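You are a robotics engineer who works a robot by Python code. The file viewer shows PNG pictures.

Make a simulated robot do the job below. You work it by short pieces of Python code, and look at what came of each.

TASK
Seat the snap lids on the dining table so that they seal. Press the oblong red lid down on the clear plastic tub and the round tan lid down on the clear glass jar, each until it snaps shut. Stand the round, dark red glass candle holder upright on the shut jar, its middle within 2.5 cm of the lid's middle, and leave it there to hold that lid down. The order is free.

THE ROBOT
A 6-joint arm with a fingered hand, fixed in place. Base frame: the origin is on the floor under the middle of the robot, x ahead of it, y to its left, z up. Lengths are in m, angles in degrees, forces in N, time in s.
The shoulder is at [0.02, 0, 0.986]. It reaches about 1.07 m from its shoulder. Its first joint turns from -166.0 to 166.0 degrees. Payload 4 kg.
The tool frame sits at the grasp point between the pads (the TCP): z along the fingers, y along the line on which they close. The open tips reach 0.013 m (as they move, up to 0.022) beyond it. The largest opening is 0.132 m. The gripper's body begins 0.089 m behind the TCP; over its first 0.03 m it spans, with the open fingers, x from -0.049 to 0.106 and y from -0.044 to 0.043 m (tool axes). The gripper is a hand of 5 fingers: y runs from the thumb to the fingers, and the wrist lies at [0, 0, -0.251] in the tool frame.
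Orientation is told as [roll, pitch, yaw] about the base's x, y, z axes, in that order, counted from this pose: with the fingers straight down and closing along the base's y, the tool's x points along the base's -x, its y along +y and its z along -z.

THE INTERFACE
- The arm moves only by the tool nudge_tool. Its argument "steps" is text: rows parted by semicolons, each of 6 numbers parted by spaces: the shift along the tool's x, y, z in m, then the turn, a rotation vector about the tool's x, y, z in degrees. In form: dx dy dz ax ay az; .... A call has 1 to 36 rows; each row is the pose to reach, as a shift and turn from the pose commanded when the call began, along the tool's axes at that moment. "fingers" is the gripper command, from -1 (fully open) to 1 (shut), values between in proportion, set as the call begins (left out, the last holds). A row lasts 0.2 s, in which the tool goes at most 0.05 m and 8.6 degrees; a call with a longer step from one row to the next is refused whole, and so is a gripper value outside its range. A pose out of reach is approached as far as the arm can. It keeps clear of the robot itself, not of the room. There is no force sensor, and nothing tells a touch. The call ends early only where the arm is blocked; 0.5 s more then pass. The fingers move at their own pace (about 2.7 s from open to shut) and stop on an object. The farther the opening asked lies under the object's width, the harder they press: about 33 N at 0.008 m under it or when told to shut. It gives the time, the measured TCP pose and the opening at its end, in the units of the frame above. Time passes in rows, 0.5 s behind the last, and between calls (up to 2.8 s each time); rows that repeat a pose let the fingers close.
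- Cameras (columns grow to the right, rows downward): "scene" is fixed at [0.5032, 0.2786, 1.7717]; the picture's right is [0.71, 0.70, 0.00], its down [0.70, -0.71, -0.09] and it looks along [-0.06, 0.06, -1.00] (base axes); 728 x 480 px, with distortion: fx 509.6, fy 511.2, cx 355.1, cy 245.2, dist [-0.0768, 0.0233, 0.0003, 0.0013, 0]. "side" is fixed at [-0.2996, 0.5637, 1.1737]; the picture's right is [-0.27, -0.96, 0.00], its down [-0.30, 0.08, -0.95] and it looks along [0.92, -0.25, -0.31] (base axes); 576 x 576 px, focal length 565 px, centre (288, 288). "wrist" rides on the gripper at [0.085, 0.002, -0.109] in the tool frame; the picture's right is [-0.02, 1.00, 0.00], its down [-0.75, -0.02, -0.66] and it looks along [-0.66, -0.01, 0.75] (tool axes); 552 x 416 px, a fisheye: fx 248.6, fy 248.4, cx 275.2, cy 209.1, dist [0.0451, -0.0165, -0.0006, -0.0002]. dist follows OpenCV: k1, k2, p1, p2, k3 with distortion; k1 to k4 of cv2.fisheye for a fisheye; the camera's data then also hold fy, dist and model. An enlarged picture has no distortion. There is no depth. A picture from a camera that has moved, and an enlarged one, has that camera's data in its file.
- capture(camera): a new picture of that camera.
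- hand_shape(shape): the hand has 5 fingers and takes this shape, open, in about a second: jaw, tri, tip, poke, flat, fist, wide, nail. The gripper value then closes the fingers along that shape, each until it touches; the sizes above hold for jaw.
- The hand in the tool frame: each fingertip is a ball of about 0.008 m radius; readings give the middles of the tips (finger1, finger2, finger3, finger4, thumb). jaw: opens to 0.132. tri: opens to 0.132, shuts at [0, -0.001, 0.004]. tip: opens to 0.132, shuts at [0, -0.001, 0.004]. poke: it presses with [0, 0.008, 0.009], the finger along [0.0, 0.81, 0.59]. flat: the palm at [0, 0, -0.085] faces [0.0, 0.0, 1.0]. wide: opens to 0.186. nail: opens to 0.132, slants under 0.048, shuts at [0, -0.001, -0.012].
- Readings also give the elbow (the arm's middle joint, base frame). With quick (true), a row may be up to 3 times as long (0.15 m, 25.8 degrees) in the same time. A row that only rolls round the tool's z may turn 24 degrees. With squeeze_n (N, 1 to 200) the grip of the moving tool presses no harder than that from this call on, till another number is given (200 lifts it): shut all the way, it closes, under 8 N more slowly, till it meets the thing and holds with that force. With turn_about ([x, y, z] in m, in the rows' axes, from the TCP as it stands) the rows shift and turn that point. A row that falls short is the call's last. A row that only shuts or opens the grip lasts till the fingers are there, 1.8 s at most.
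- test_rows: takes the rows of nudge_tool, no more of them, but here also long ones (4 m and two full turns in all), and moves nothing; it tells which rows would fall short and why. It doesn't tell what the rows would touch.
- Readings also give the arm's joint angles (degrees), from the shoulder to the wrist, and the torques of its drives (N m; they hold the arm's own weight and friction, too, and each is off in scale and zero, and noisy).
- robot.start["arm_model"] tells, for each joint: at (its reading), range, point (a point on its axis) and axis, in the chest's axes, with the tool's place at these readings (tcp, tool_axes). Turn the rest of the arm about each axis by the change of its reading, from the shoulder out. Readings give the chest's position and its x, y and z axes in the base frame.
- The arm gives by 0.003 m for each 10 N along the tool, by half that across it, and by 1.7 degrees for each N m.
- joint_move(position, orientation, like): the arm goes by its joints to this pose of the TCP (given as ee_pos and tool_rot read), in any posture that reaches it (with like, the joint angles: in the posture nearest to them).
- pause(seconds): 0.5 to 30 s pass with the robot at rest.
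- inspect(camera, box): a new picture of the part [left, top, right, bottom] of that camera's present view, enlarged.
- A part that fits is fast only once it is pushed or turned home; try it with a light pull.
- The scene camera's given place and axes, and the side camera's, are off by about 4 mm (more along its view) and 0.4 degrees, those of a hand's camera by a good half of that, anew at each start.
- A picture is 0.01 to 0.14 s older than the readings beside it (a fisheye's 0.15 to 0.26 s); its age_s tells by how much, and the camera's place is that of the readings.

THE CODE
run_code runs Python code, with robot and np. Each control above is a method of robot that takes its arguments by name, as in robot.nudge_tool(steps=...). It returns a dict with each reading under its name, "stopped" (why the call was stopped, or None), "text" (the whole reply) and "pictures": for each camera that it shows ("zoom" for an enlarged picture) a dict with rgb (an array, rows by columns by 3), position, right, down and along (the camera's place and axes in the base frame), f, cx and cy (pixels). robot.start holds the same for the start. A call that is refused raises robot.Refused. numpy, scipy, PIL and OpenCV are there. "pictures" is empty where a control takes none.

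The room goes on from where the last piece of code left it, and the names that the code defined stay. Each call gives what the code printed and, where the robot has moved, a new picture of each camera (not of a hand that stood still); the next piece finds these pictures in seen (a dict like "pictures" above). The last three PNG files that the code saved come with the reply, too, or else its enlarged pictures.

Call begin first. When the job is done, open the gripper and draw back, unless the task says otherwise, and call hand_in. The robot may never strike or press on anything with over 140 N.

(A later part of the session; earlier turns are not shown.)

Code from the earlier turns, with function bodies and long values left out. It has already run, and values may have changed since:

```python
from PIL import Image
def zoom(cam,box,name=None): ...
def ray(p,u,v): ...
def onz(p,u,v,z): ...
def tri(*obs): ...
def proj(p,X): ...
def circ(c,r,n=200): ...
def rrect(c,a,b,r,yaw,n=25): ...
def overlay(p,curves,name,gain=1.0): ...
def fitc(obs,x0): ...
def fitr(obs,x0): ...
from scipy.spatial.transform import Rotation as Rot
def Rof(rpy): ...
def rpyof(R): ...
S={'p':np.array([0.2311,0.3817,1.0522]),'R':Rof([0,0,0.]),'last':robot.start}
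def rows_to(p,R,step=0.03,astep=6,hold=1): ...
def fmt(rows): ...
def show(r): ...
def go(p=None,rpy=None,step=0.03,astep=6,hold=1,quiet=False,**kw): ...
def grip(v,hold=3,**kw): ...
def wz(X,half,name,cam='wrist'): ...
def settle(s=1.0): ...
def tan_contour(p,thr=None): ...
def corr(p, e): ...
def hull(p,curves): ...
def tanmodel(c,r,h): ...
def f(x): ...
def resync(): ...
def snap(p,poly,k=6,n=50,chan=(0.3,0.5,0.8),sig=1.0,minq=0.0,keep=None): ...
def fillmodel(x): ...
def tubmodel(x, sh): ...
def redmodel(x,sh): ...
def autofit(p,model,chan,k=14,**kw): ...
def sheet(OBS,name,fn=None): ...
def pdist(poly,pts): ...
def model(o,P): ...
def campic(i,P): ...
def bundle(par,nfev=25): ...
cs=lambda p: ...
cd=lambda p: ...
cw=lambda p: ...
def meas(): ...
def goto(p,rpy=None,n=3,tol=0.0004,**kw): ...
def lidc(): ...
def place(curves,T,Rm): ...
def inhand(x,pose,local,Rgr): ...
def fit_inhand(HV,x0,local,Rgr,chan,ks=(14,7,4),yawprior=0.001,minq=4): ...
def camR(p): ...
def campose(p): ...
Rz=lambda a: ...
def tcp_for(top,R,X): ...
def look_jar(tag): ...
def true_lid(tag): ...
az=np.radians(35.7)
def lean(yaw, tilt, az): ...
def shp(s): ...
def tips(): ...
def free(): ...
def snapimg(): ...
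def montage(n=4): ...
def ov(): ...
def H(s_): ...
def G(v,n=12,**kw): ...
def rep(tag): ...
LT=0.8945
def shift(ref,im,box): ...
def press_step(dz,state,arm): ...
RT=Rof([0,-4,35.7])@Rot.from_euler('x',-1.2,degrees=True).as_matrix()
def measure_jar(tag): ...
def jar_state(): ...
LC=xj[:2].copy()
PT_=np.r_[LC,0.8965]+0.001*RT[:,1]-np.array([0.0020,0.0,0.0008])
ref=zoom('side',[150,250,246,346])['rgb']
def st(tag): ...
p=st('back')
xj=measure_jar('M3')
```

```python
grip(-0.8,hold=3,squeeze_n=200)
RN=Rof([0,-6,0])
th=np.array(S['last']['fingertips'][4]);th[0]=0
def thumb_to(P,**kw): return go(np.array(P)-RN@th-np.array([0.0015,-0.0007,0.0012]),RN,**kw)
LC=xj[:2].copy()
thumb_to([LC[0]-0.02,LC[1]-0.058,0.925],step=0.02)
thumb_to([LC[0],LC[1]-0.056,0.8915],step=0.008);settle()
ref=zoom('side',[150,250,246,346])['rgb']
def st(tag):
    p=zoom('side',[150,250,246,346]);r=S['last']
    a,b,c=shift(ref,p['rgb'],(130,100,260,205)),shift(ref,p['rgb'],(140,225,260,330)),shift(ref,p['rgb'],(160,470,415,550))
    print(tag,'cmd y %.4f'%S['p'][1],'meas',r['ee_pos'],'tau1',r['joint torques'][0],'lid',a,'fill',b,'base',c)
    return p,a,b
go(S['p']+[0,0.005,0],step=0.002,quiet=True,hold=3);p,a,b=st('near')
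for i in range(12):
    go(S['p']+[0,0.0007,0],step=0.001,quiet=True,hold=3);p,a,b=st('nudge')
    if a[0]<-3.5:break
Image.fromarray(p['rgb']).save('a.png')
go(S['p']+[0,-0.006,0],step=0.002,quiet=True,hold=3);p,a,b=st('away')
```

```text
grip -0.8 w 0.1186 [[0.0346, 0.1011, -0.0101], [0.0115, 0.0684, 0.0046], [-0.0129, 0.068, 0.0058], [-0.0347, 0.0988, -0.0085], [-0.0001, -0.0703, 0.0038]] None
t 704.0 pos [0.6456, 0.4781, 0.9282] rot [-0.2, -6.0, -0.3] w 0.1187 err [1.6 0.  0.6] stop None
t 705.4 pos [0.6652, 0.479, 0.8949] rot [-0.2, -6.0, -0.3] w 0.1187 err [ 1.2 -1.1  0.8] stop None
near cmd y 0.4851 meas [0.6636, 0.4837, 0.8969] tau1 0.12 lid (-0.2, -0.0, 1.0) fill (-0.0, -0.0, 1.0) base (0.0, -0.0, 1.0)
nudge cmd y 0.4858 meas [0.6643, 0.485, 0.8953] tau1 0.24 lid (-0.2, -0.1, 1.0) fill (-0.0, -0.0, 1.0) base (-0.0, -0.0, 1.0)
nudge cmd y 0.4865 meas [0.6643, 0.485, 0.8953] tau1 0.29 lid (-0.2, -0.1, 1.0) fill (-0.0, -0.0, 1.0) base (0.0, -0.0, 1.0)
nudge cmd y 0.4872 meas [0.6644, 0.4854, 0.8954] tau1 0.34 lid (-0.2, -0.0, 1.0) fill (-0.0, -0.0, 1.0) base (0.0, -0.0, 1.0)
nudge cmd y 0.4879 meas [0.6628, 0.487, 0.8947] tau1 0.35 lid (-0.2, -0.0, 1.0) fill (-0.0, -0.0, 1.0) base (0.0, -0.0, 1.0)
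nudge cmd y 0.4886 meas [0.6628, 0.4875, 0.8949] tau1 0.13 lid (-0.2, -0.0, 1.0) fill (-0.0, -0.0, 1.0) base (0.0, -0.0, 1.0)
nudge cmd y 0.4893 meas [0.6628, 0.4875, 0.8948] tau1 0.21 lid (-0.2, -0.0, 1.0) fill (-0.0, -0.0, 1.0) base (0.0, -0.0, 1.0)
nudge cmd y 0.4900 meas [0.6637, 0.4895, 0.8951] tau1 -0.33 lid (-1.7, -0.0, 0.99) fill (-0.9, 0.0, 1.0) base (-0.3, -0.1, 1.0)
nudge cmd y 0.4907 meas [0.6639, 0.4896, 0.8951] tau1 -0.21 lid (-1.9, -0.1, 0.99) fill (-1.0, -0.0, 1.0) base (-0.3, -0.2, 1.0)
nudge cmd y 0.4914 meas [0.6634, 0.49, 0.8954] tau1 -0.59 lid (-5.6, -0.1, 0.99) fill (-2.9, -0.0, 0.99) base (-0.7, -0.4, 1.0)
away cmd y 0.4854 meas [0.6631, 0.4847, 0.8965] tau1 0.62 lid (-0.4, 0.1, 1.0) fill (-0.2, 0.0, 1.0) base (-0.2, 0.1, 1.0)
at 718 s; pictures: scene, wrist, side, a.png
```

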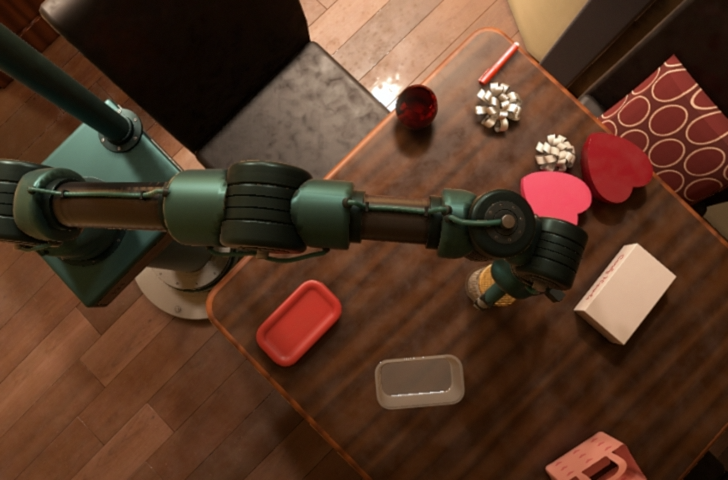

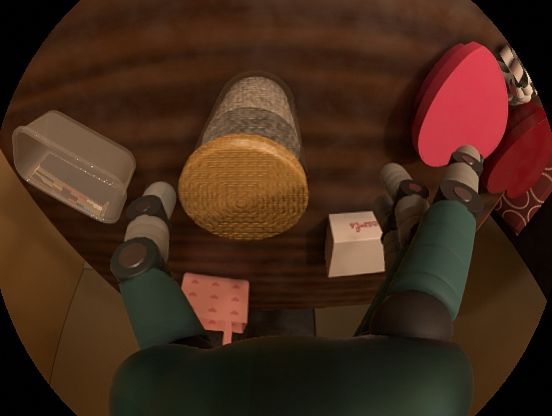

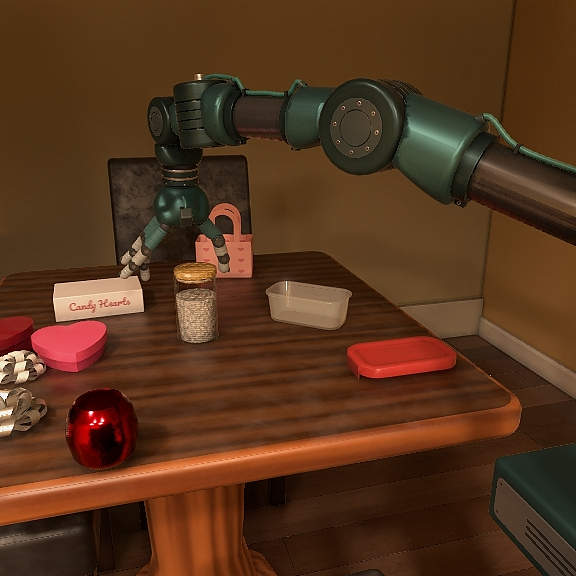

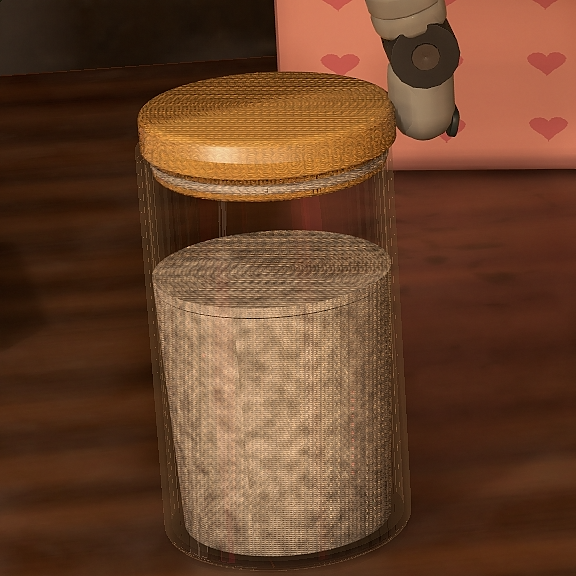

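```python
go(S['p']+[0,0,0.025],step=0.008,quiet=True)
grip(-0.55,hold=3)
RT=Rof([0,-5,0])@Rot.from_euler('x',-1.2,degrees=True).as_matrix()
PT_=np.r_[LC,0.8960]+0.001*RT[:,1]-np.array([0.0010,-0.0010,0.0012])
go(PT_+[0,0,0.02],RT,step=0.01)
go(PT_,RT,step=0.005);settle()
ref=zoom('side',[150,250,246,346])['rgb']
def st(tag):
    p=zoom('side',[150,250,246,346]);r=S['last']
    a,b,c=shift(ref,p['rgb'],(200,50,360,215)),shift(ref,p['rgb'],(140,225,410,330)),shift(ref,p['rgb'],(160,470,415,550))
    print(tag,'cmd',S['p'].round(4),'meas',r['ee_pos'],'t1',r['joint torques'][0],'Fz %.1f %.1f'%((r['joint torques'][1]-tz[1])/.798,(r['joint torques'][3]-tz[3])/.37),'w',r['width'],'lid',a[:2],'fill',b[:2],'base',c[:2])
    return p,a,b
tz=np.mean([settle(.5)['joint torques'] for i in range(4)],0);print(tz)
grip(-0.25,hold=3,squeeze_n=10)
grip(0.3,hold=8,squeeze_n=10);settle(0.5)
p,a,b=st('gripped')
for i in range(12):
    go(S['p']+[0,0,0.0005],step=0.001,quiet=True,hold=3);p,a,b=st('pull')
    if a[1]<-8:break
Image.fromarray(p['rgb']).save('a.png')
```

```text
grip -0.55 w 0.1013 [[0.0345, 0.1035, -0.012], [0.0122, 0.0592, 0.0054], [-0.0116, 0.0587, 0.0052], [-0.0351, 0.1013, -0.0125], [0.0005, -0.0604, 0.0035]] None
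t 722.7 pos [0.6622, 0.4661, 0.9082] rot [1.8, -5.1, -0.3] w 0.1016 err [-2.7 -1.  -6.6] stop None
t 723.9 pos [0.6633, 0.4663, 0.8901] rot [1.8, -5.1, -0.3] w 0.1016 err [-1.6 -0.8 -4.7] stop None
[  0.24   -36.1825   1.0025  -9.485    0.05    -0.135    0.14  ]
grip -0.25 w 0.0818 [[0.0352, 0.1009, -0.011], [0.0128, 0.0487, 0.0054], [-0.013, 0.0494, 0.0048], [-0.0344, 0.1001, -0.0092], [0.0002, -0.0512, 0.0031]] None
grip 0.3 w 0.0665 [[0.0355, 0.0838, 0.0016], [0.012, 0.039, 0.0052], [-0.0126, 0.0413, 0.0047], [-0.0349, 0.0824, 0.0026], [0.0002, -0.0447, 0.0025]] None
gripped cmd [0.6649 0.4671 0.8948] meas [0.6626, 0.467, 0.8887] t1 0.75 Fz 0.4 -0.0 w 0.0665 lid (-0.4, 0.5) fill (1.3, -0.0) base (1.5, -0.0)
pull cmd [0.6649 0.4671 0.8953] meas [0.6626, 0.467, 0.8887] t1 0.78 Fz 0.3 0.4 w 0.0665 lid (-0.4, 0.5) fill (1.3, -0.0) base (1.5, -0.0)
pull cmd [0.6649 0.4671 0.8958] meas [0.6605, 0.4661, 0.8895] t1 0.74 Fz 0.4 0.0 w 0.0665 lid (0.0, -1.8) fill (1.4, -0.0) base (1.6, -0.0)
pull cmd [0.6649 0.4671 0.8963] meas [0.6605, 0.466, 0.8895] t1 0.72 Fz 0.1 0.5 w 0.0665 lid (0.0, -1.8) fill (1.4, -0.0) base (1.6, -0.0)
pull cmd [0.6649 0.4671 0.8968] meas [0.6605, 0.466, 0.8895] t1 0.76 Fz 0.1 0.1 w 0.0665 lid (0.0, -1.8) fill (1.5, -0.0) base (1.7, 0.0)
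pull cmd [0.6649 0.4671 0.8973] meas [0.6626, 0.4666, 0.8914] t1 0.76 Fz 0.5 -0.3 w 0.0665 lid (0.7, -4.8) fill (3.3, -0.6) base (2.3, -0.3)
pull cmd [0.6649 0.4671 0.8978] meas [0.6626, 0.4666, 0.8914] t1 0.91 Fz -0.1 0.4 w 0.0665 lid (0.7, -4.7) fill (3.0, -0.4) base (2.4, -0.2)
pull cmd [0.6649 0.4671 0.8983] meas [0.6626, 0.4666, 0.8914] t1 0.99 Fz -0.1 0.2 w 0.0665 lid (0.7, -4.8) fill (3.0, -0.4) base (2.6, -0.1)
pull cmd [0.6649 0.4671 0.8988] meas [0.6632, 0.4657, 0.8923] t1 0.89 Fz -0.0 0.6 w 0.0664 lid (0.3, -7.6) fill (2.2, -0.0) base (2.4, 0.2)
pull cmd [0.6649 0.4671 0.8993] meas [0.6641, 0.4655, 0.893] t1 0.17 Fz 0.3 0.4 w 0.0664 lid (-0.2, -13.4) fill (2.0, 0.0) base (2.4, 0.2)
at 740 s; pictures: scene, wrist, side, a.png
```

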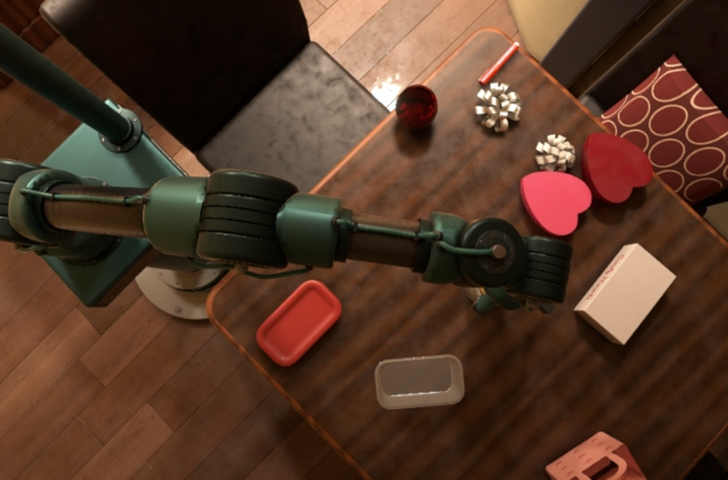

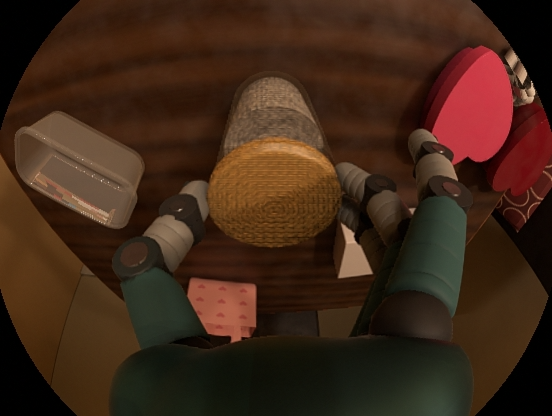

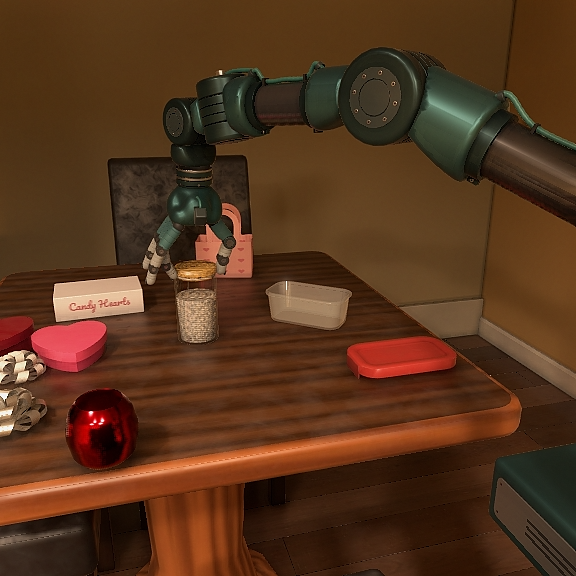

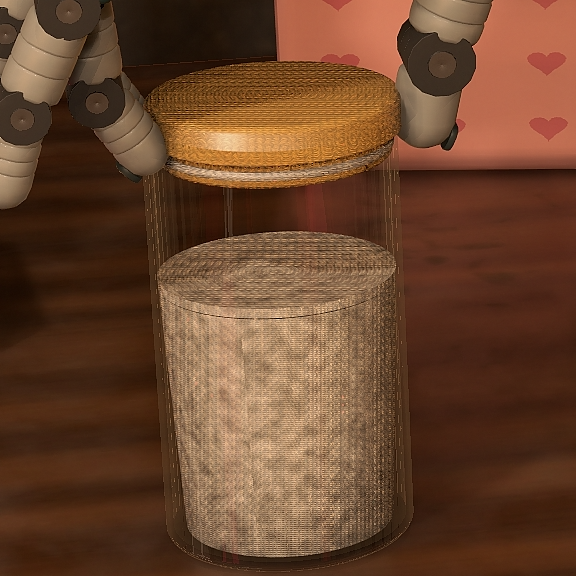

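```python
print(S['last']['text'])
go(S['p']+[-0.0005,0,-0.0028],step=0.001,quiet=True,hold=3);p,a,b=st('down')
grip(-0.25,hold=6);grip(-0.8,hold=3,squeeze_n=200);p,a,b=st('open')
go(S['p']+[-0.002,-0.001,0.03],Rof([0,-9,0]),step=0.008)
go([0.53,0.37,0.98],[0,-10,10]);settle()
def resync():
    a,R=campose(robot.capture(camera='wrist')['pictures']['wrist']);pm,Rm=meas()
    S['p']=(a+pm)/2;S['R']=Rot.from_matrix([R,Rm]).mean().as_matrix()
resync()
xj=measure_jar('M4')
```

```text
t: 740.4
ee_pos: [0.6641, 0.4655, 0.893]
tool_rot: [1.9, -5.1, -0.3]
width: 0.0664
shape: tri
fingertips: [[0.0357, 0.0786, 0.0043], [0.012, 0.039, 0.0052], [-0.0126, 0.0413, 0.0047], [-0.0349, 0.0824, 0.0026], [0.0002, -0.0447, 0.0025]]
joint angles: [-36.9, 60.0, 0.0, 41.9, 5.3, 72.9, -58.0]
joint torques: [0.17, -35.94, 0.92, -9.35, 0.15, -0.14, 0.11]
elbow: [0.3523, 0.2487, 1.1774]
joints allow a turn about the tool's z of: [230.0, -110.0]
chest position: [-0.0006, -0.0004, 0.9852]
chest axes: [[1.0, 0.0, 0.0], [0.0, 1.0, 0.0], [0.0, 0.0, 1.0]]
down cmd [0.6644 0.4671 0.8965] meas [0.6615, 0.4666, 0.891] t1 0.27 Fz 0.0 0.2 w 0.0664 lid (-0.2, -1.2) fill (1.9, 0.1) base (2.4, 0.2)
grip -0.25 w 0.0824 [[0.0347, 0.102, -0.0115], [0.0125, 0.0481, 0.005], [-0.0129, 0.0491, 0.0044], [-0.0349, 0.0996, -0.0103], [0.0003, -0.0518, 0.0037]] None
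grip -0.8 w 0.1192 [[0.0347, 0.102, -0.0115], [0.0119, 0.0678, 0.005], [-0.0125, 0.0668, 0.0063], [-0.0349, 0.0996, -0.0103], [-0.0001, -0.0694, 0.0036]] None
open cmd [0.6644 0.4671 0.8965] meas [0.6615, 0.4666, 0.891] t1 0.3 Fz 0.1 0.2 w 0.1192 lid (-0.2, 1.4) fill (1.7, 0.2) base (2.4, 0.2)
t 747.2 pos [0.6602, 0.464, 0.9197] rot [0.6, -8.9, -0.3] w 0.1192 err [-2.2 -2.1 -6.8] stop None
t 749.1 pos [0.5257, 0.3668, 0.9743] rot [0.8, -10.0, 9.6] w 0.1192 err [-4.3 -3.2 -5.7] stop None
M4 lid [0.6645 0.4662 0.8945] tilt [-0.04 -0.47] jar [0.6662 0.4659] lid-jar mm [-1.68  0.22] [75, 77, 71, 24]
at 750 s; pictures: scene, wrist, side, M4d.png, M4s.png
```

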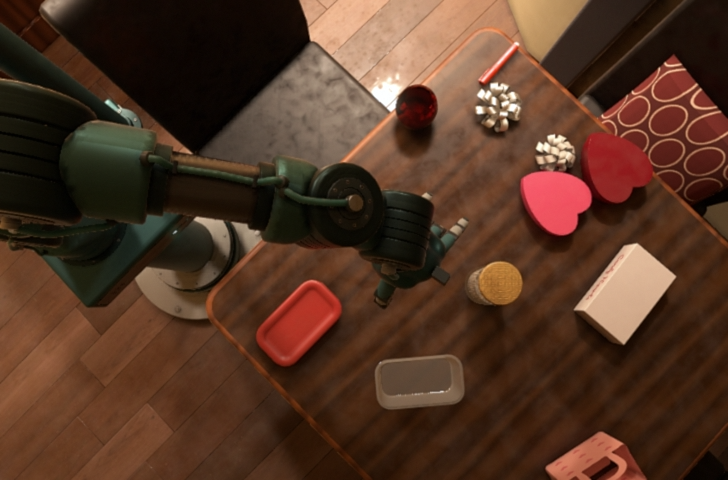

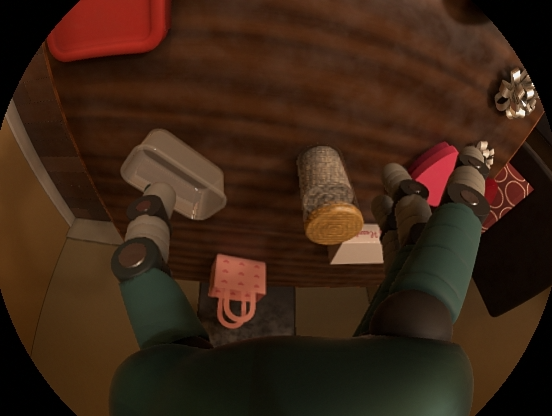

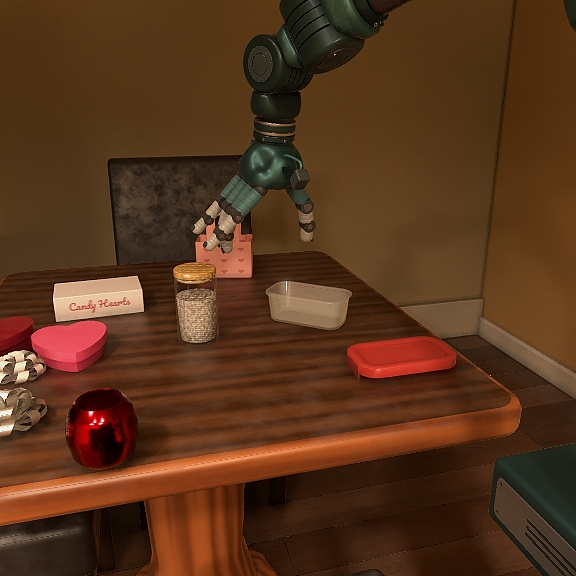

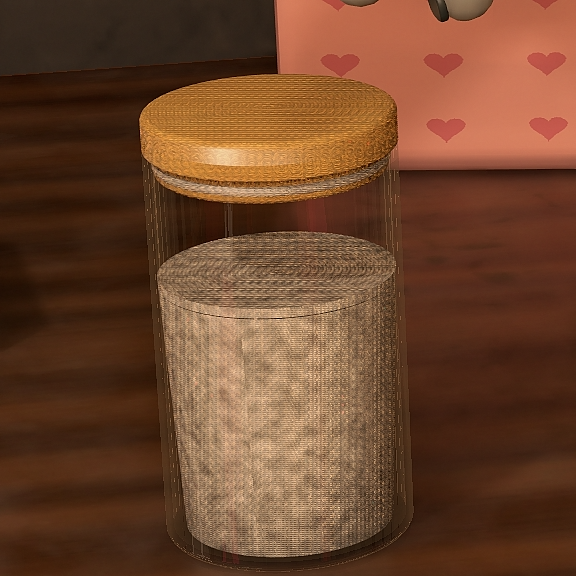

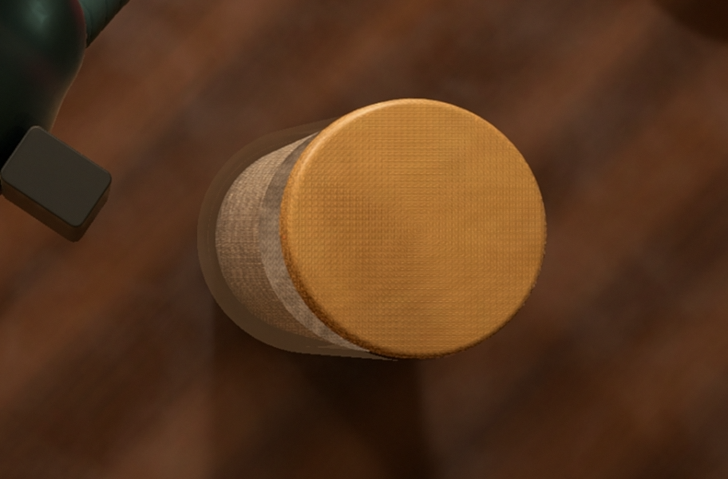

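```python
def nudge_test(LC,ang,maxpx=3.0,lidbox=(300,60,410,205),fillbox=(300,225,410,330)):
    global ref
    dirv=np.array([np.cos(np.radians(ang)),np.sin(np.radians(ang)),0])
    RN=lean(ang-90,9,az);th=np.array(S['last']['fingertips'][4]);th[0]=0
    def tt(P,**kw): return go(np.array(P)-RN@th,RN,**kw)
    C=np.r_[LC,0.8915]
    go(S['p'],RN,astep=8)
    tt(C-dirv*0.058+[-0.015,-0.01,0.035],step=0.02)
    tt(C-dirv*0.056,step=0.008);settle()
    print('thumb',meas()[0]+meas()[1]@th,'want',C-dirv*0.056)
    ref=zoom('side',[150,250,246,346])['rgb']
    def st(tag):
        p=zoom('side',[150,250,246,346]);r=S['last']
        a,b,c=shift(ref,p['rgb'],lidbox),shift(ref,p['rgb'],fillbox),shift(ref,p['rgb'],(160,470,415,550))
        print(tag,'meas',r['ee_pos'],'tau',r['joint torques'][:2],'lid',a[:2],'fill',b[:2],'base',c[:2])
        return p,a,b
    go(S['p']+dirv*0.005,step=0.002,quiet=True,hold=3);p,a,b=st('near')
    for i in range(14):
        go(S['p']+dirv*0.0007,step=0.001,quiet=True,hold=3);p,a,b=st('nudge')
        if abs(a[0])>maxpx:break
    Image.fromarray(p['rgb']).save('a.png')
    go(S['p']-dirv*0.007,step=0.002,quiet=True,hold=3);p,a,b=st('away')
    go(S['p']+[-0.004,-0.003,0.03],step=0.008)
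nudge_test(xj[:2],-45,2.2)
go([0.53,0.37,0.98],[0,-10,0],astep=8);settle()
xj=measure_jar('M5')
```

```text
t 754.4 pos [0.5268, 0.3689, 0.9742] rot [1.5, 8.9, -134.8] w 0.1192 err [ 0.7  1.7 -0.2] stop None
t 756.5 pos [0.6589, 0.4489, 0.9292] rot [1.4, 8.8, -134.7] w 0.1192 err [ 1.9  1.2 -2.6] stop None
t 757.8 pos [0.6751, 0.4562, 0.8945] rot [1.4, 8.9, -134.7] w 0.1192 err [ 1.7 -0.1 -2.3] stop None
thumb [0.6264 0.5054 0.8891] want [0.6249 0.5058 0.8915]
near meas [0.6781, 0.4535, 0.895] tau [0.18, -35.95] lid (-0.0, -0.2) fill (-0.0, -0.0) base (0.0, -0.0)
nudge meas [0.678, 0.4536, 0.8951] tau [0.25, -35.4] lid (-0.0, -0.2) fill (-0.0, -0.0) base (-0.0, -0.0)
nudge meas [0.6779, 0.453, 0.8952] tau [0.22, -35.53] lid (-0.0, -0.2) fill (-0.0, -0.0) base (-0.0, -0.0)
nudge meas [0.6787, 0.4528, 0.8967] tau [0.21, -35.41] lid (-0.1, -0.1) fill (-0.0, -0.0) base (-0.0, -0.0)
nudge meas [0.6801, 0.4512, 0.8955] tau [0.21, -35.63] lid (-0.1, -0.1) fill (-0.0, -0.0) base (-0.0, -0.0)
nudge meas [0.6798, 0.4506, 0.8949] tau [0.2, -35.92] lid (-0.0, -0.1) fill (-0.0, -0.0) base (-0.0, -0.0)
nudge meas [0.6798, 0.4506, 0.8949] tau [0.31, -35.44] lid (-0.0, -0.1) fill (-0.0, -0.0) base (-0.0, -0.0)
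nudge meas [0.6808, 0.4503, 0.8951] tau [0.26, -35.7] lid (0.4, -0.4) fill (-0.0, -0.1) base (-0.0, -0.0)
nudge meas [0.682, 0.4507, 0.8964] tau [0.36, -35.63] lid (0.8, -0.6) fill (-0.0, -0.1) base (0.0, -0.0)
nudge meas [0.682, 0.4506, 0.8964] tau [0.36, -35.61] lid (0.8, -0.6) fill (-0.0, -0.1) base (0.0, -0.0)
nudge meas [0.6812, 0.4497, 0.8957] tau [0.31, -35.65] lid (2.1, -1.1) fill (-0.1, -0.1) base (0.0, -0.0)
nudge meas [0.6839, 0.4489, 0.8956] tau [0.43, -35.54] lid (4.1, -2.0) fill (-0.1, -0.1) base (0.0, -0.0)
away meas [0.6783, 0.4515, 0.8956] tau [0.46, -35.16] lid (4.3, -2.0) fill (-0.1, -0.1) base (0.0, -0.0)
t 772.7 pos [0.675, 0.4497, 0.9275] rot [1.6, 8.9, -134.7] w 0.1193 err [1.5 0.5 0.7] stop None
t 776.6 pos [0.5307, 0.3722, 0.9793] rot [0.1, -10.1, 0.4] w 0.1193 err [ 0.7  2.2 -0.7] stop None
M5 lid [0.6662 0.4644 0.8945] tilt [-0.02 -0.51] jar [0.6662 0.4659] lid-jar mm [ 0.04 -1.51] [73, 76, 72, 25]
at 778 s; pictures: scene, wrist, side, a.png, M5d.png, M5s.png
```

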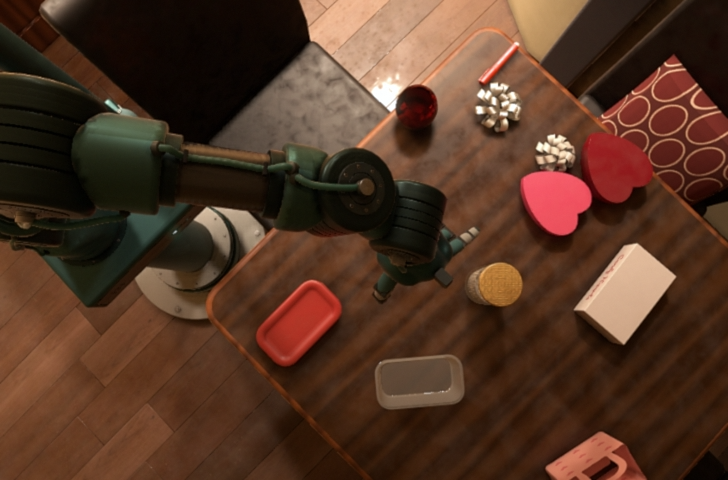

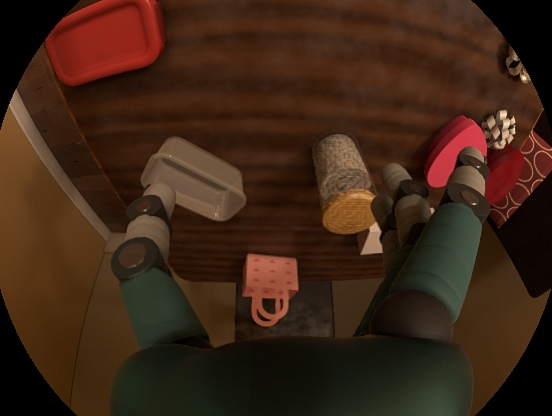

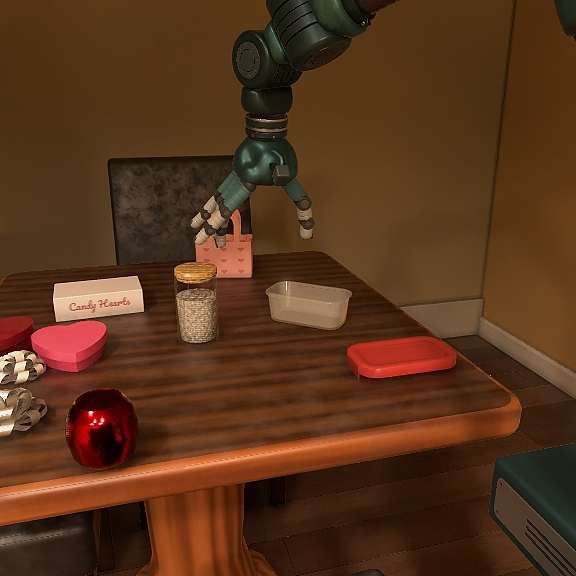

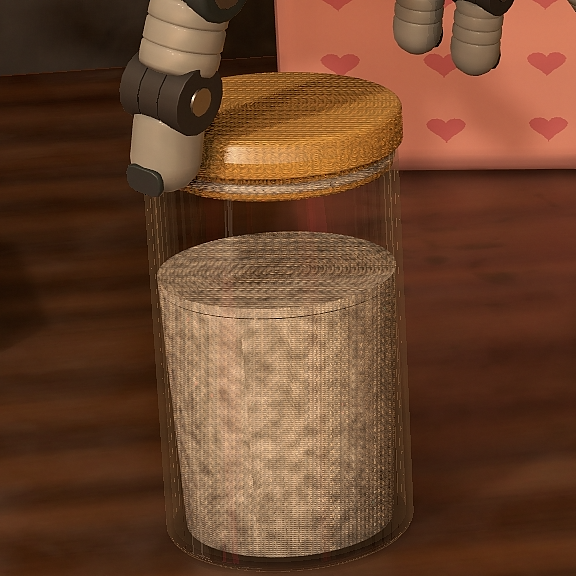

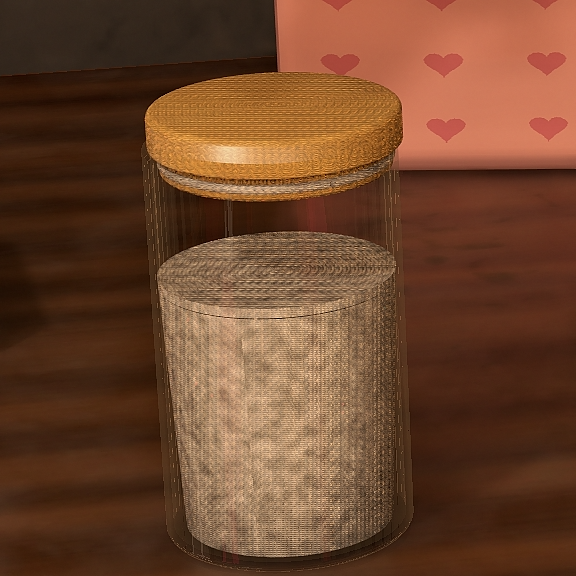

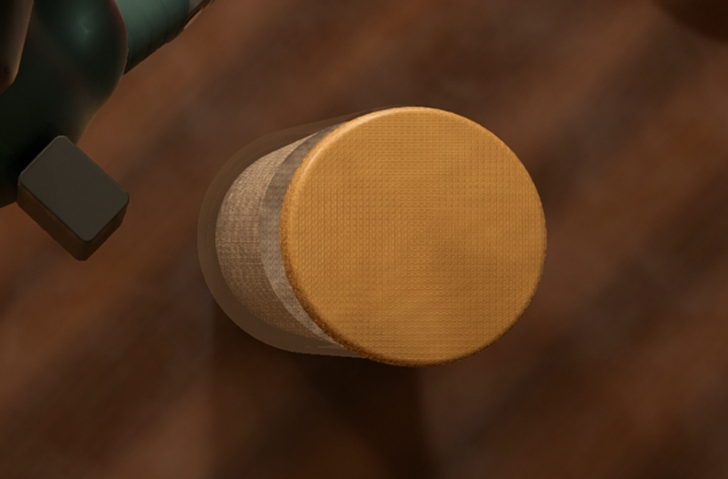

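```python
nudge_test(xj[:2],100,2.2,lidbox=(130,60,260,205),fillbox=(140,225,260,330))
go([0.53,0.37,0.98],[0,-10,0],astep=8);settle()
xj=measure_jar('M6')
```

```text
t 778.4 pos [0.5312, 0.3716, 0.9802] rot [4.0, -8.1, 9.7] w 0.1193 err [1.2 1.6 0.2] stop None
t 780.5 pos [0.6491, 0.4661, 0.9333] rot [3.9, -8.1, 9.5] w 0.1193 err [ 0.6  1.  -1.5] stop None
t 781.9 pos [0.6653, 0.4775, 0.8986] rot [4.0, -8.3, 9.6] w 0.1193 err [ 2.2  0.4 -1.2] stop None
thumb [0.6779 0.4097 0.8905] want [0.676  0.4093 0.8915]
near meas [0.664, 0.4819, 0.8975] tau [0.4, -35.8] lid (0.0, -0.0) fill (0.0, 0.0) base (-0.0, -0.0)
nudge meas [0.6641, 0.4839, 0.9003] tau [0.44, -35.54] lid (-0.0, -0.0) fill (0.0, 0.0) base (-0.0, -0.0)
nudge meas [0.6634, 0.4842, 0.899] tau [0.35, -35.91] lid (-0.0, -0.0) fill (-0.0, -0.0) base (-0.0, -0.0)
nudge meas [0.6651, 0.4836, 0.8988] tau [0.33, -36.14] lid (-0.1, -0.0) fill (-0.0, -0.0) base (-0.0, -0.0)
nudge meas [0.6636, 0.4873, 0.8981] tau [0.15, -36.29] lid (-1.0, 0.1) fill (-0.0, -0.0) base (-0.0, -0.0)
nudge meas [0.6638, 0.4871, 0.8989] tau [0.28, -35.92] lid (-3.3, 0.8) fill (-0.0, -0.0) base (-0.0, -0.0)
away meas [0.6637, 0.4802, 0.8987] tau [0.22, -35.36] lid (-3.0, 0.8) fill (0.0, 0.0) base (0.0, -0.0)
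t 791.4 pos [0.6602, 0.4764, 0.9291] rot [4.1, -8.3, 9.7] w 0.1193 err [ 1.3  0.9 -0.7] stop None
t 793.2 pos [0.5336, 0.3717, 0.9816] rot [-0.1, -10.2, 0.5] w 0.1193 err [3.6 1.7 1.6] stop None
M6 lid [0.6658 0.4656 0.8946] tilt [-0.14 -0.49] jar [0.6662 0.4659] lid-jar mm [-0.46 -0.38] [72, 74, 71, 25]
at 794 s; pictures: scene, wrist, side, a.png, M6d.png, M6s.png
```

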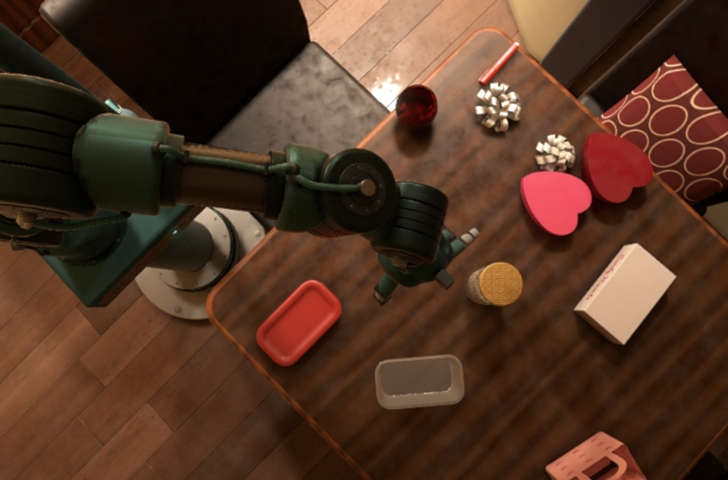

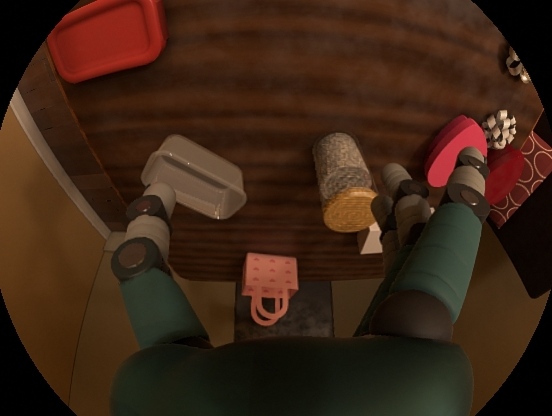

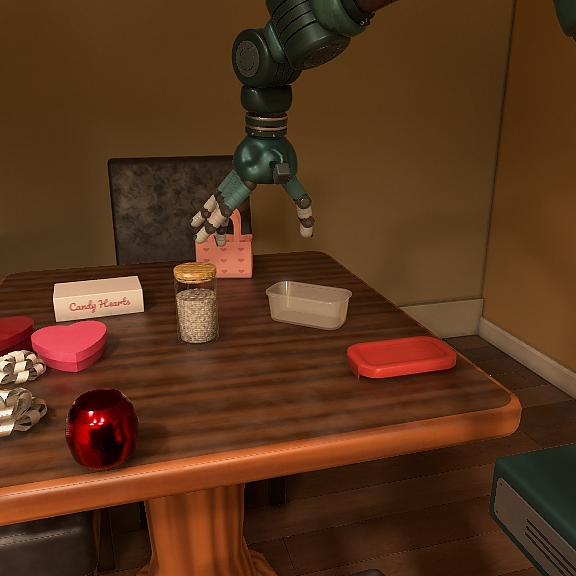

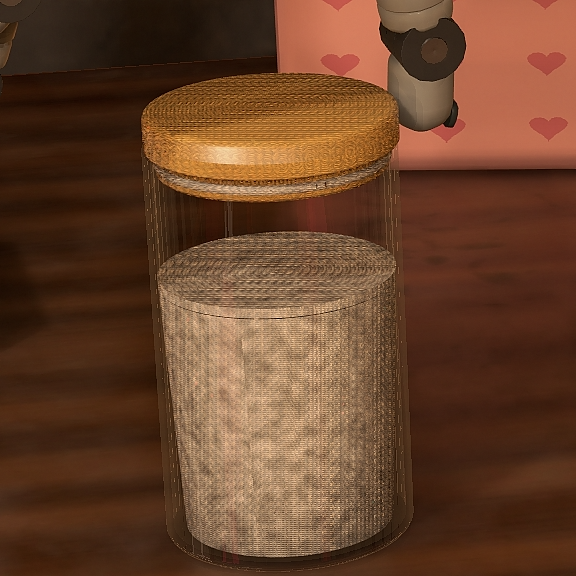

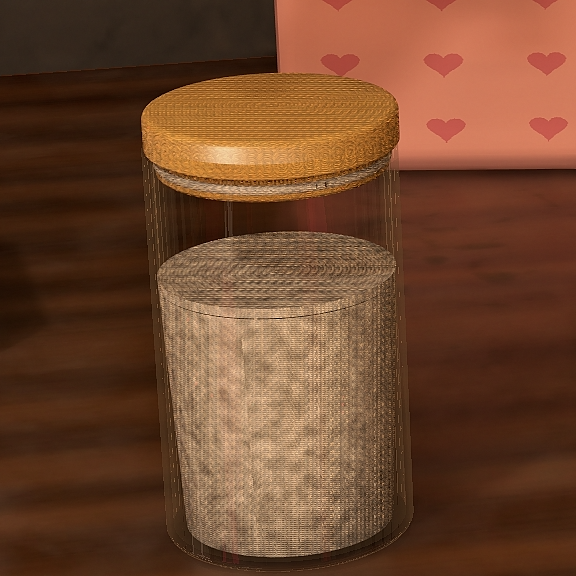

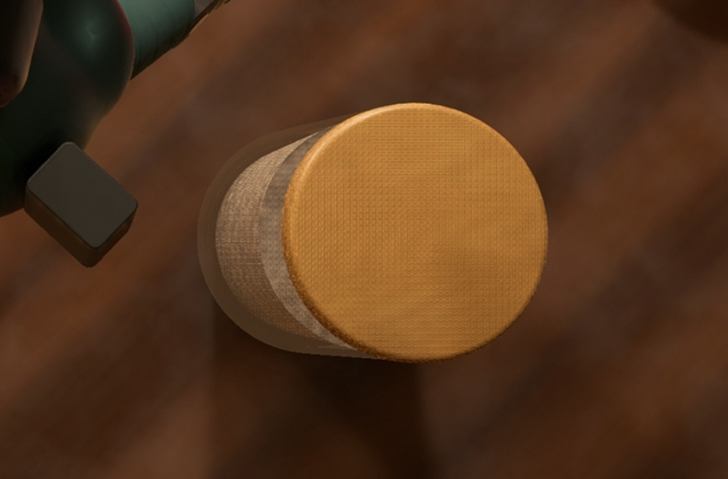

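```python
grip(0.55,hold=3,squeeze_n=200)
JC=xj[:2].copy()
RP=Rof([0,-6,35.7])
PP=np.array([JC[0],JC[1],LT])-RP@np.array([0,-0.001,0.0153])-np.array([0.001,0.0005,0])
go(PP+[-0.025,-0.02,.025],RP,step=0.02)
go(PP+[0,0,.004],RP,step=0.005);settle()
tau0=S['last']['joint torques'][1]
ref=zoom('side',[150,230,246,326])['rgb']
for i in range(12):
    F,p,r=press_step(0.003,jar_state,0.798)
    if F>46 or r['stopped']:break
settle(2);p,a,b=jar_state();print(a,b,S['last']['joint torques'])
while S['p'][2]<0.914:
    F,p,r=press_step(-0.005,jar_state,0.798)
go(S['p']+[-0.006,-0.004,0.015],step=0.008)
go([0.53,0.37,0.98],[0,-10,10]);settle()
xj=measure_jar('M7')
```

```text
grip 0.55 w 0.0295 [[0.0351, 0.0982, -0.0083], [0.012, 0.0218, 0.0052], [-0.0123, 0.0223, 0.0049], [-0.0352, 0.103, -0.0127], [-0.0003, -0.0255, 0.0031]] None
t 798.7 pos [0.6395, 0.4428, 0.9316] rot [0.0, -5.6, 36.0] w 0.0295 err [ 1.6 -2.1 -3.1] stop None
t 800.8 pos [0.6638, 0.4671, 0.9103] rot [0.1, -5.7, 35.8] w 0.0295 err [ 0.9  2.2 -3.4] stop None
cmd z 0.9107 meas 0.9108 F~1 N lid px (0.7, 0.3, 0.99) body px (0.0, 0.0, 1.0) tips [0.0218 0.0052] [0.0223 0.0049] [-0.0255  0.0031] None
cmd z 0.9077 meas 0.9094 F~7 N lid px (1.7, 0.8, 0.99) body px (0.4, 0.3, 0.99) tips [0.0218 0.0052] [0.0223 0.0049] [-0.0255  0.0031] None
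cmd z 0.9047 meas 0.9094 F~13 N lid px (1.3, 0.8, 0.99) body px (0.3, 0.3, 0.99) tips [0.0218 0.0052] [0.0223 0.0049] [-0.0255  0.0031] None
cmd z 0.9017 meas 0.9092 F~17 N lid px (1.3, 0.8, 0.99) body px (0.2, 0.3, 1.0) tips [0.0218 0.0052] [0.0223 0.0049] [-0.0255  0.0031] None
cmd z 0.8987 meas 0.9098 F~22 N lid px (1.3, 0.9, 0.99) body px (0.2, 0.3, 0.99) tips [0.0231 0.0051] [0.0223 0.0049] [-0.0243  0.0036] None
cmd z 0.8957 meas 0.9102 F~26 N lid px (0.8, 0.8, 0.99) body px (-0.1, 0.3, 1.0) tips [0.0225 0.0051] [0.0223 0.0049] [-0.025   0.0032] None
cmd z 0.8927 meas 0.9105 F~32 N lid px (0.8, 0.9, 0.99) body px (-0.1, 0.3, 1.0) tips [0.0225 0.0051] [0.0223 0.0049] [-0.025   0.0032] None
cmd z 0.8897 meas 0.9102 F~38 N lid px (0.9, 0.9, 0.99) body px (-0.0, 0.3, 0.99) tips [0.0228 0.0042] [0.0223 0.0049] [-0.025   0.0032] None
cmd z 0.8867 meas 0.9101 F~43 N lid px (1.0, 1.0, 0.99) body px (0.0, 0.4, 0.99) tips [0.0228 0.0042] [0.0223 0.0049] [-0.025   0.0032] None
cmd z 0.8837 meas 0.9103 F~49 N lid px (0.9, 0.8, 0.99) body px (-0.1, 0.3, 1.0) tips [0.0228 0.0042] [0.0223 0.0049] [-0.025   0.0032] None
(0.8, 0.8, 0.99) (-0.1, 0.3, 1.0) [0.62, 1.8, 1.06, 8.4, 0.35, -0.3, 0.05]
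cmd z 0.8887 meas 0.9104 F~39 N lid px (0.8, 0.8, 0.99) body px (-0.1, 0.3, 1.0) tips [0.022 0.006] [0.0223 0.0049] [-0.025   0.0032] None
cmd z 0.8937 meas 0.9106 F~32 N lid px (0.7, 1.0, 0.99) body px (-0.1, 0.3, 0.99) tips [0.0229 0.0049] [0.0223 0.0049] [-0.025   0.0032] None
cmd z 0.8987 meas 0.9102 F~23 N lid px (-1.3, 2.9, 0.99) body px (-2.3, 1.1, 0.98) tips [0.025  0.0053] [0.0223 0.0049] [-0.0257  0.0026] None
cmd z 0.9037 meas 0.9087 F~12 N lid px (5.5, 0.1, 0.99) body px (2.4, -0.0, 0.99) tips [0.021  0.0028] [0.0223 0.0049] [-0.0202  0.0014] None
cmd z 0.9087 meas 0.9104 F~4 N lid px (2.6, -0.1, 0.99) body px (1.7, -0.3, 0.99) tips [0.0224 0.005 ] [0.0234 0.0048] [-0.0246  0.0026] None
cmd z 0.9137 meas 0.9125 F~-0 N lid px (-2.2, 1.7, 0.99) body px (1.6, 0.2, 0.99) tips [0.0236 0.0053] [0.0234 0.0048] [-0.0246  0.0026] None
cmd z 0.9187 meas 0.9178 F~1 N lid px (-4.2, 1.7, 0.98) body px (1.6, 0.2, 0.99) tips [0.0233 0.0048] [0.0234 0.0048] [-0.0246  0.0026] None
t 832.3 pos [0.6598, 0.4626, 0.9328] rot [-0.1, -6.0, 35.7] w 0.0304 err [ 2.9  1.7 -0.9] stop None
t 833.9 pos [0.5282, 0.3737, 0.9772] rot [0.2, -10.2, 10.0] w 0.0304 err [-1.8  3.7 -2.8] stop None
M7 lid [0.6644 0.4665 0.8945] tilt [-0.07 -0.45] jar [0.6658 0.4653] lid-jar mm [-1.41  1.21] [74, 77, 75, 23]
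at 835 s; pictures: scene, wrist, side, M7d.png, M7s.png
```

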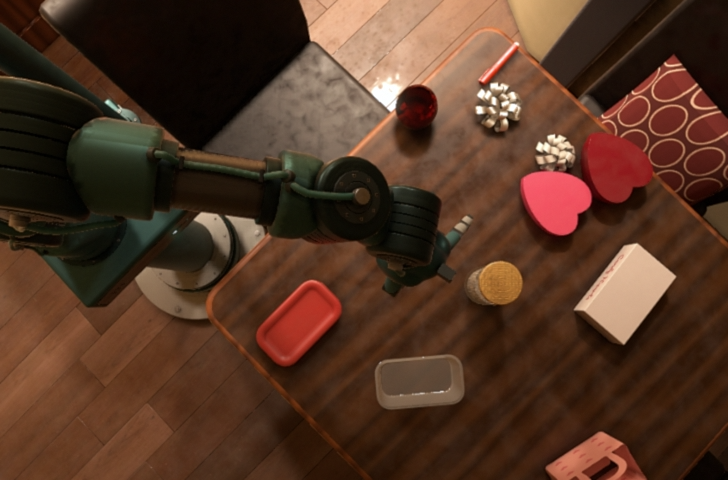

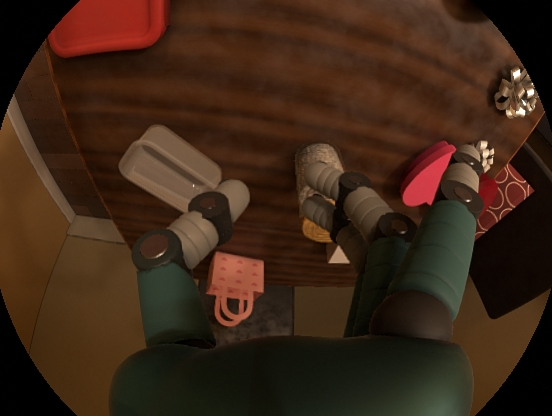

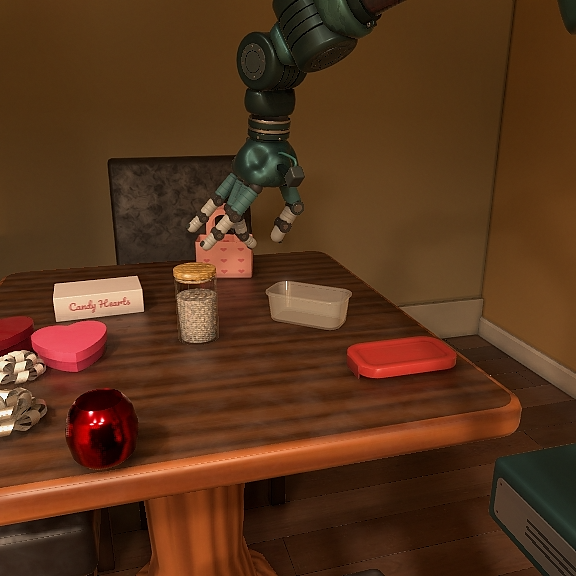

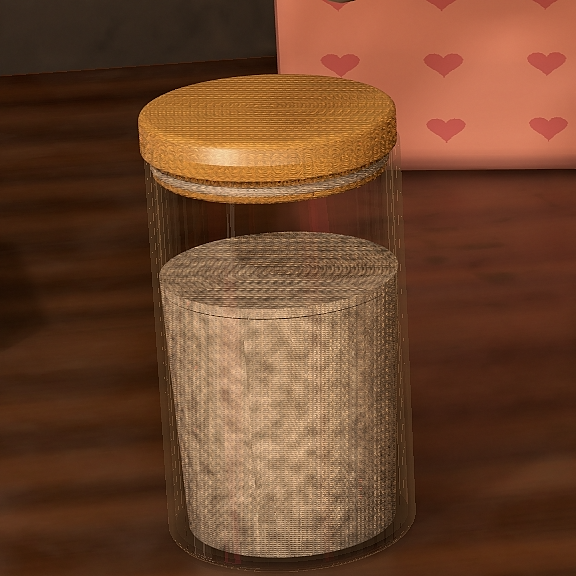

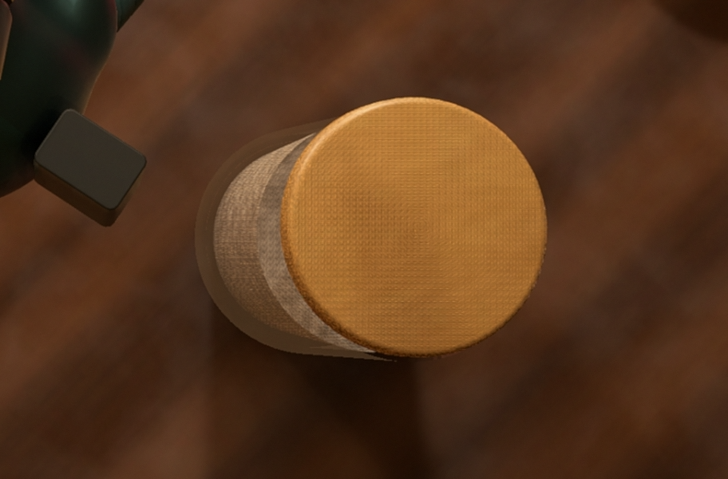

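```python
grip(-0.8,hold=3)
nudge_test(xj[:2],-58,2.5)
go([0.53,0.37,0.98],[0,-10,0],astep=8);settle()
xj=measure_jar('M8')
```

```text
grip -0.8 w 0.1185 [[0.0346, 0.1007, -0.0108], [0.0114, 0.0683, 0.0048], [-0.0124, 0.067, 0.0046], [-0.035, 0.1015, -0.0101], [0.0005, -0.0706, 0.0033]] None
t 841.6 pos [0.5295, 0.3697, 0.9783] rot [-0.3, 9.2, -148.3] w 0.1185 err [-0.5 -0.3 -1.7] stop None
t 843.7 pos [0.6564, 0.4477, 0.9299] rot [-0.3, 9.2, -148.0] w 0.1185 err [0.7 2.1 0.9] stop None
t 845.0 pos [0.672, 0.4539, 0.8927] rot [-0.3, 9.3, -148.0] w 0.1185 err [ 0.3  0.  -1.3] stop None
thumb [0.6351 0.5135 0.8902] want [0.6347 0.514  0.8915]
near meas [0.675, 0.4494, 0.8918] tau [0.06, -35.23] lid (-0.0, 0.0) fill (0.0, 0.0) base (0.0, -0.0)
nudge meas [0.675, 0.4495, 0.8918] tau [0.3, -35.25] lid (-0.0, 0.0) fill (0.0, -0.0) base (0.0, -0.0)
nudge meas [0.6751, 0.449, 0.8942] tau [0.2, -35.29] lid (-0.1, 0.0) fill (0.0, -0.0) base (0.0, -0.0)
nudge meas [0.6763, 0.4479, 0.8929] tau [0.14, -35.46] lid (-0.0, 0.0) fill (0.0, 0.0) base (0.0, -0.0)
nudge meas [0.6777, 0.4485, 0.8939] tau [0.33, -35.1] lid (-0.1, 0.0) fill (0.0, 0.0) base (0.0, -0.0)
nudge meas [0.6775, 0.4467, 0.8942] tau [0.69, -35.02] lid (-0.1, 0.0) fill (0.0, -0.0) base (0.0, -0.0)
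nudge meas [0.6784, 0.4489, 0.8934] tau [0.92, -35.46] lid (-0.1, -0.0) fill (0.0, -0.0) base (-0.0, -0.0)
nudge meas [0.6778, 0.447, 0.8927] tau [1.2, -34.94] lid (0.9, -0.3) fill (0.6, -0.3) base (0.2, -0.3)
nudge meas [0.6783, 0.4465, 0.8929] tau [1.28, -34.76] lid (3.5, -1.8) fill (2.0, -1.3) base (0.6, -1.4)
away meas [0.6772, 0.4533, 0.8933] tau [0.43, -35.36] lid (0.1, -0.0) fill (0.2, -0.0) base (0.2, -0.0)
t 857.3 pos [0.6706, 0.4475, 0.9219] rot [-0.3, 9.2, -148.0] w 0.1191 err [ 0.9 -0.3 -2.1] stop None
t 861.7 pos [0.5318, 0.3703, 0.98] rot [-0.1, -10.0, 0.1] w 0.1191 err [1.8 0.3 0. ] stop None
M8 lid [0.6644 0.4665 0.8945] tilt [ 0.01 -0.46] jar [0.6658 0.4653] lid-jar mm [-1.4   1.18] [74, 75, 76, 24]
at 863 s; pictures: scene, wrist, side, a.png, M8d.png, M8s.png
```

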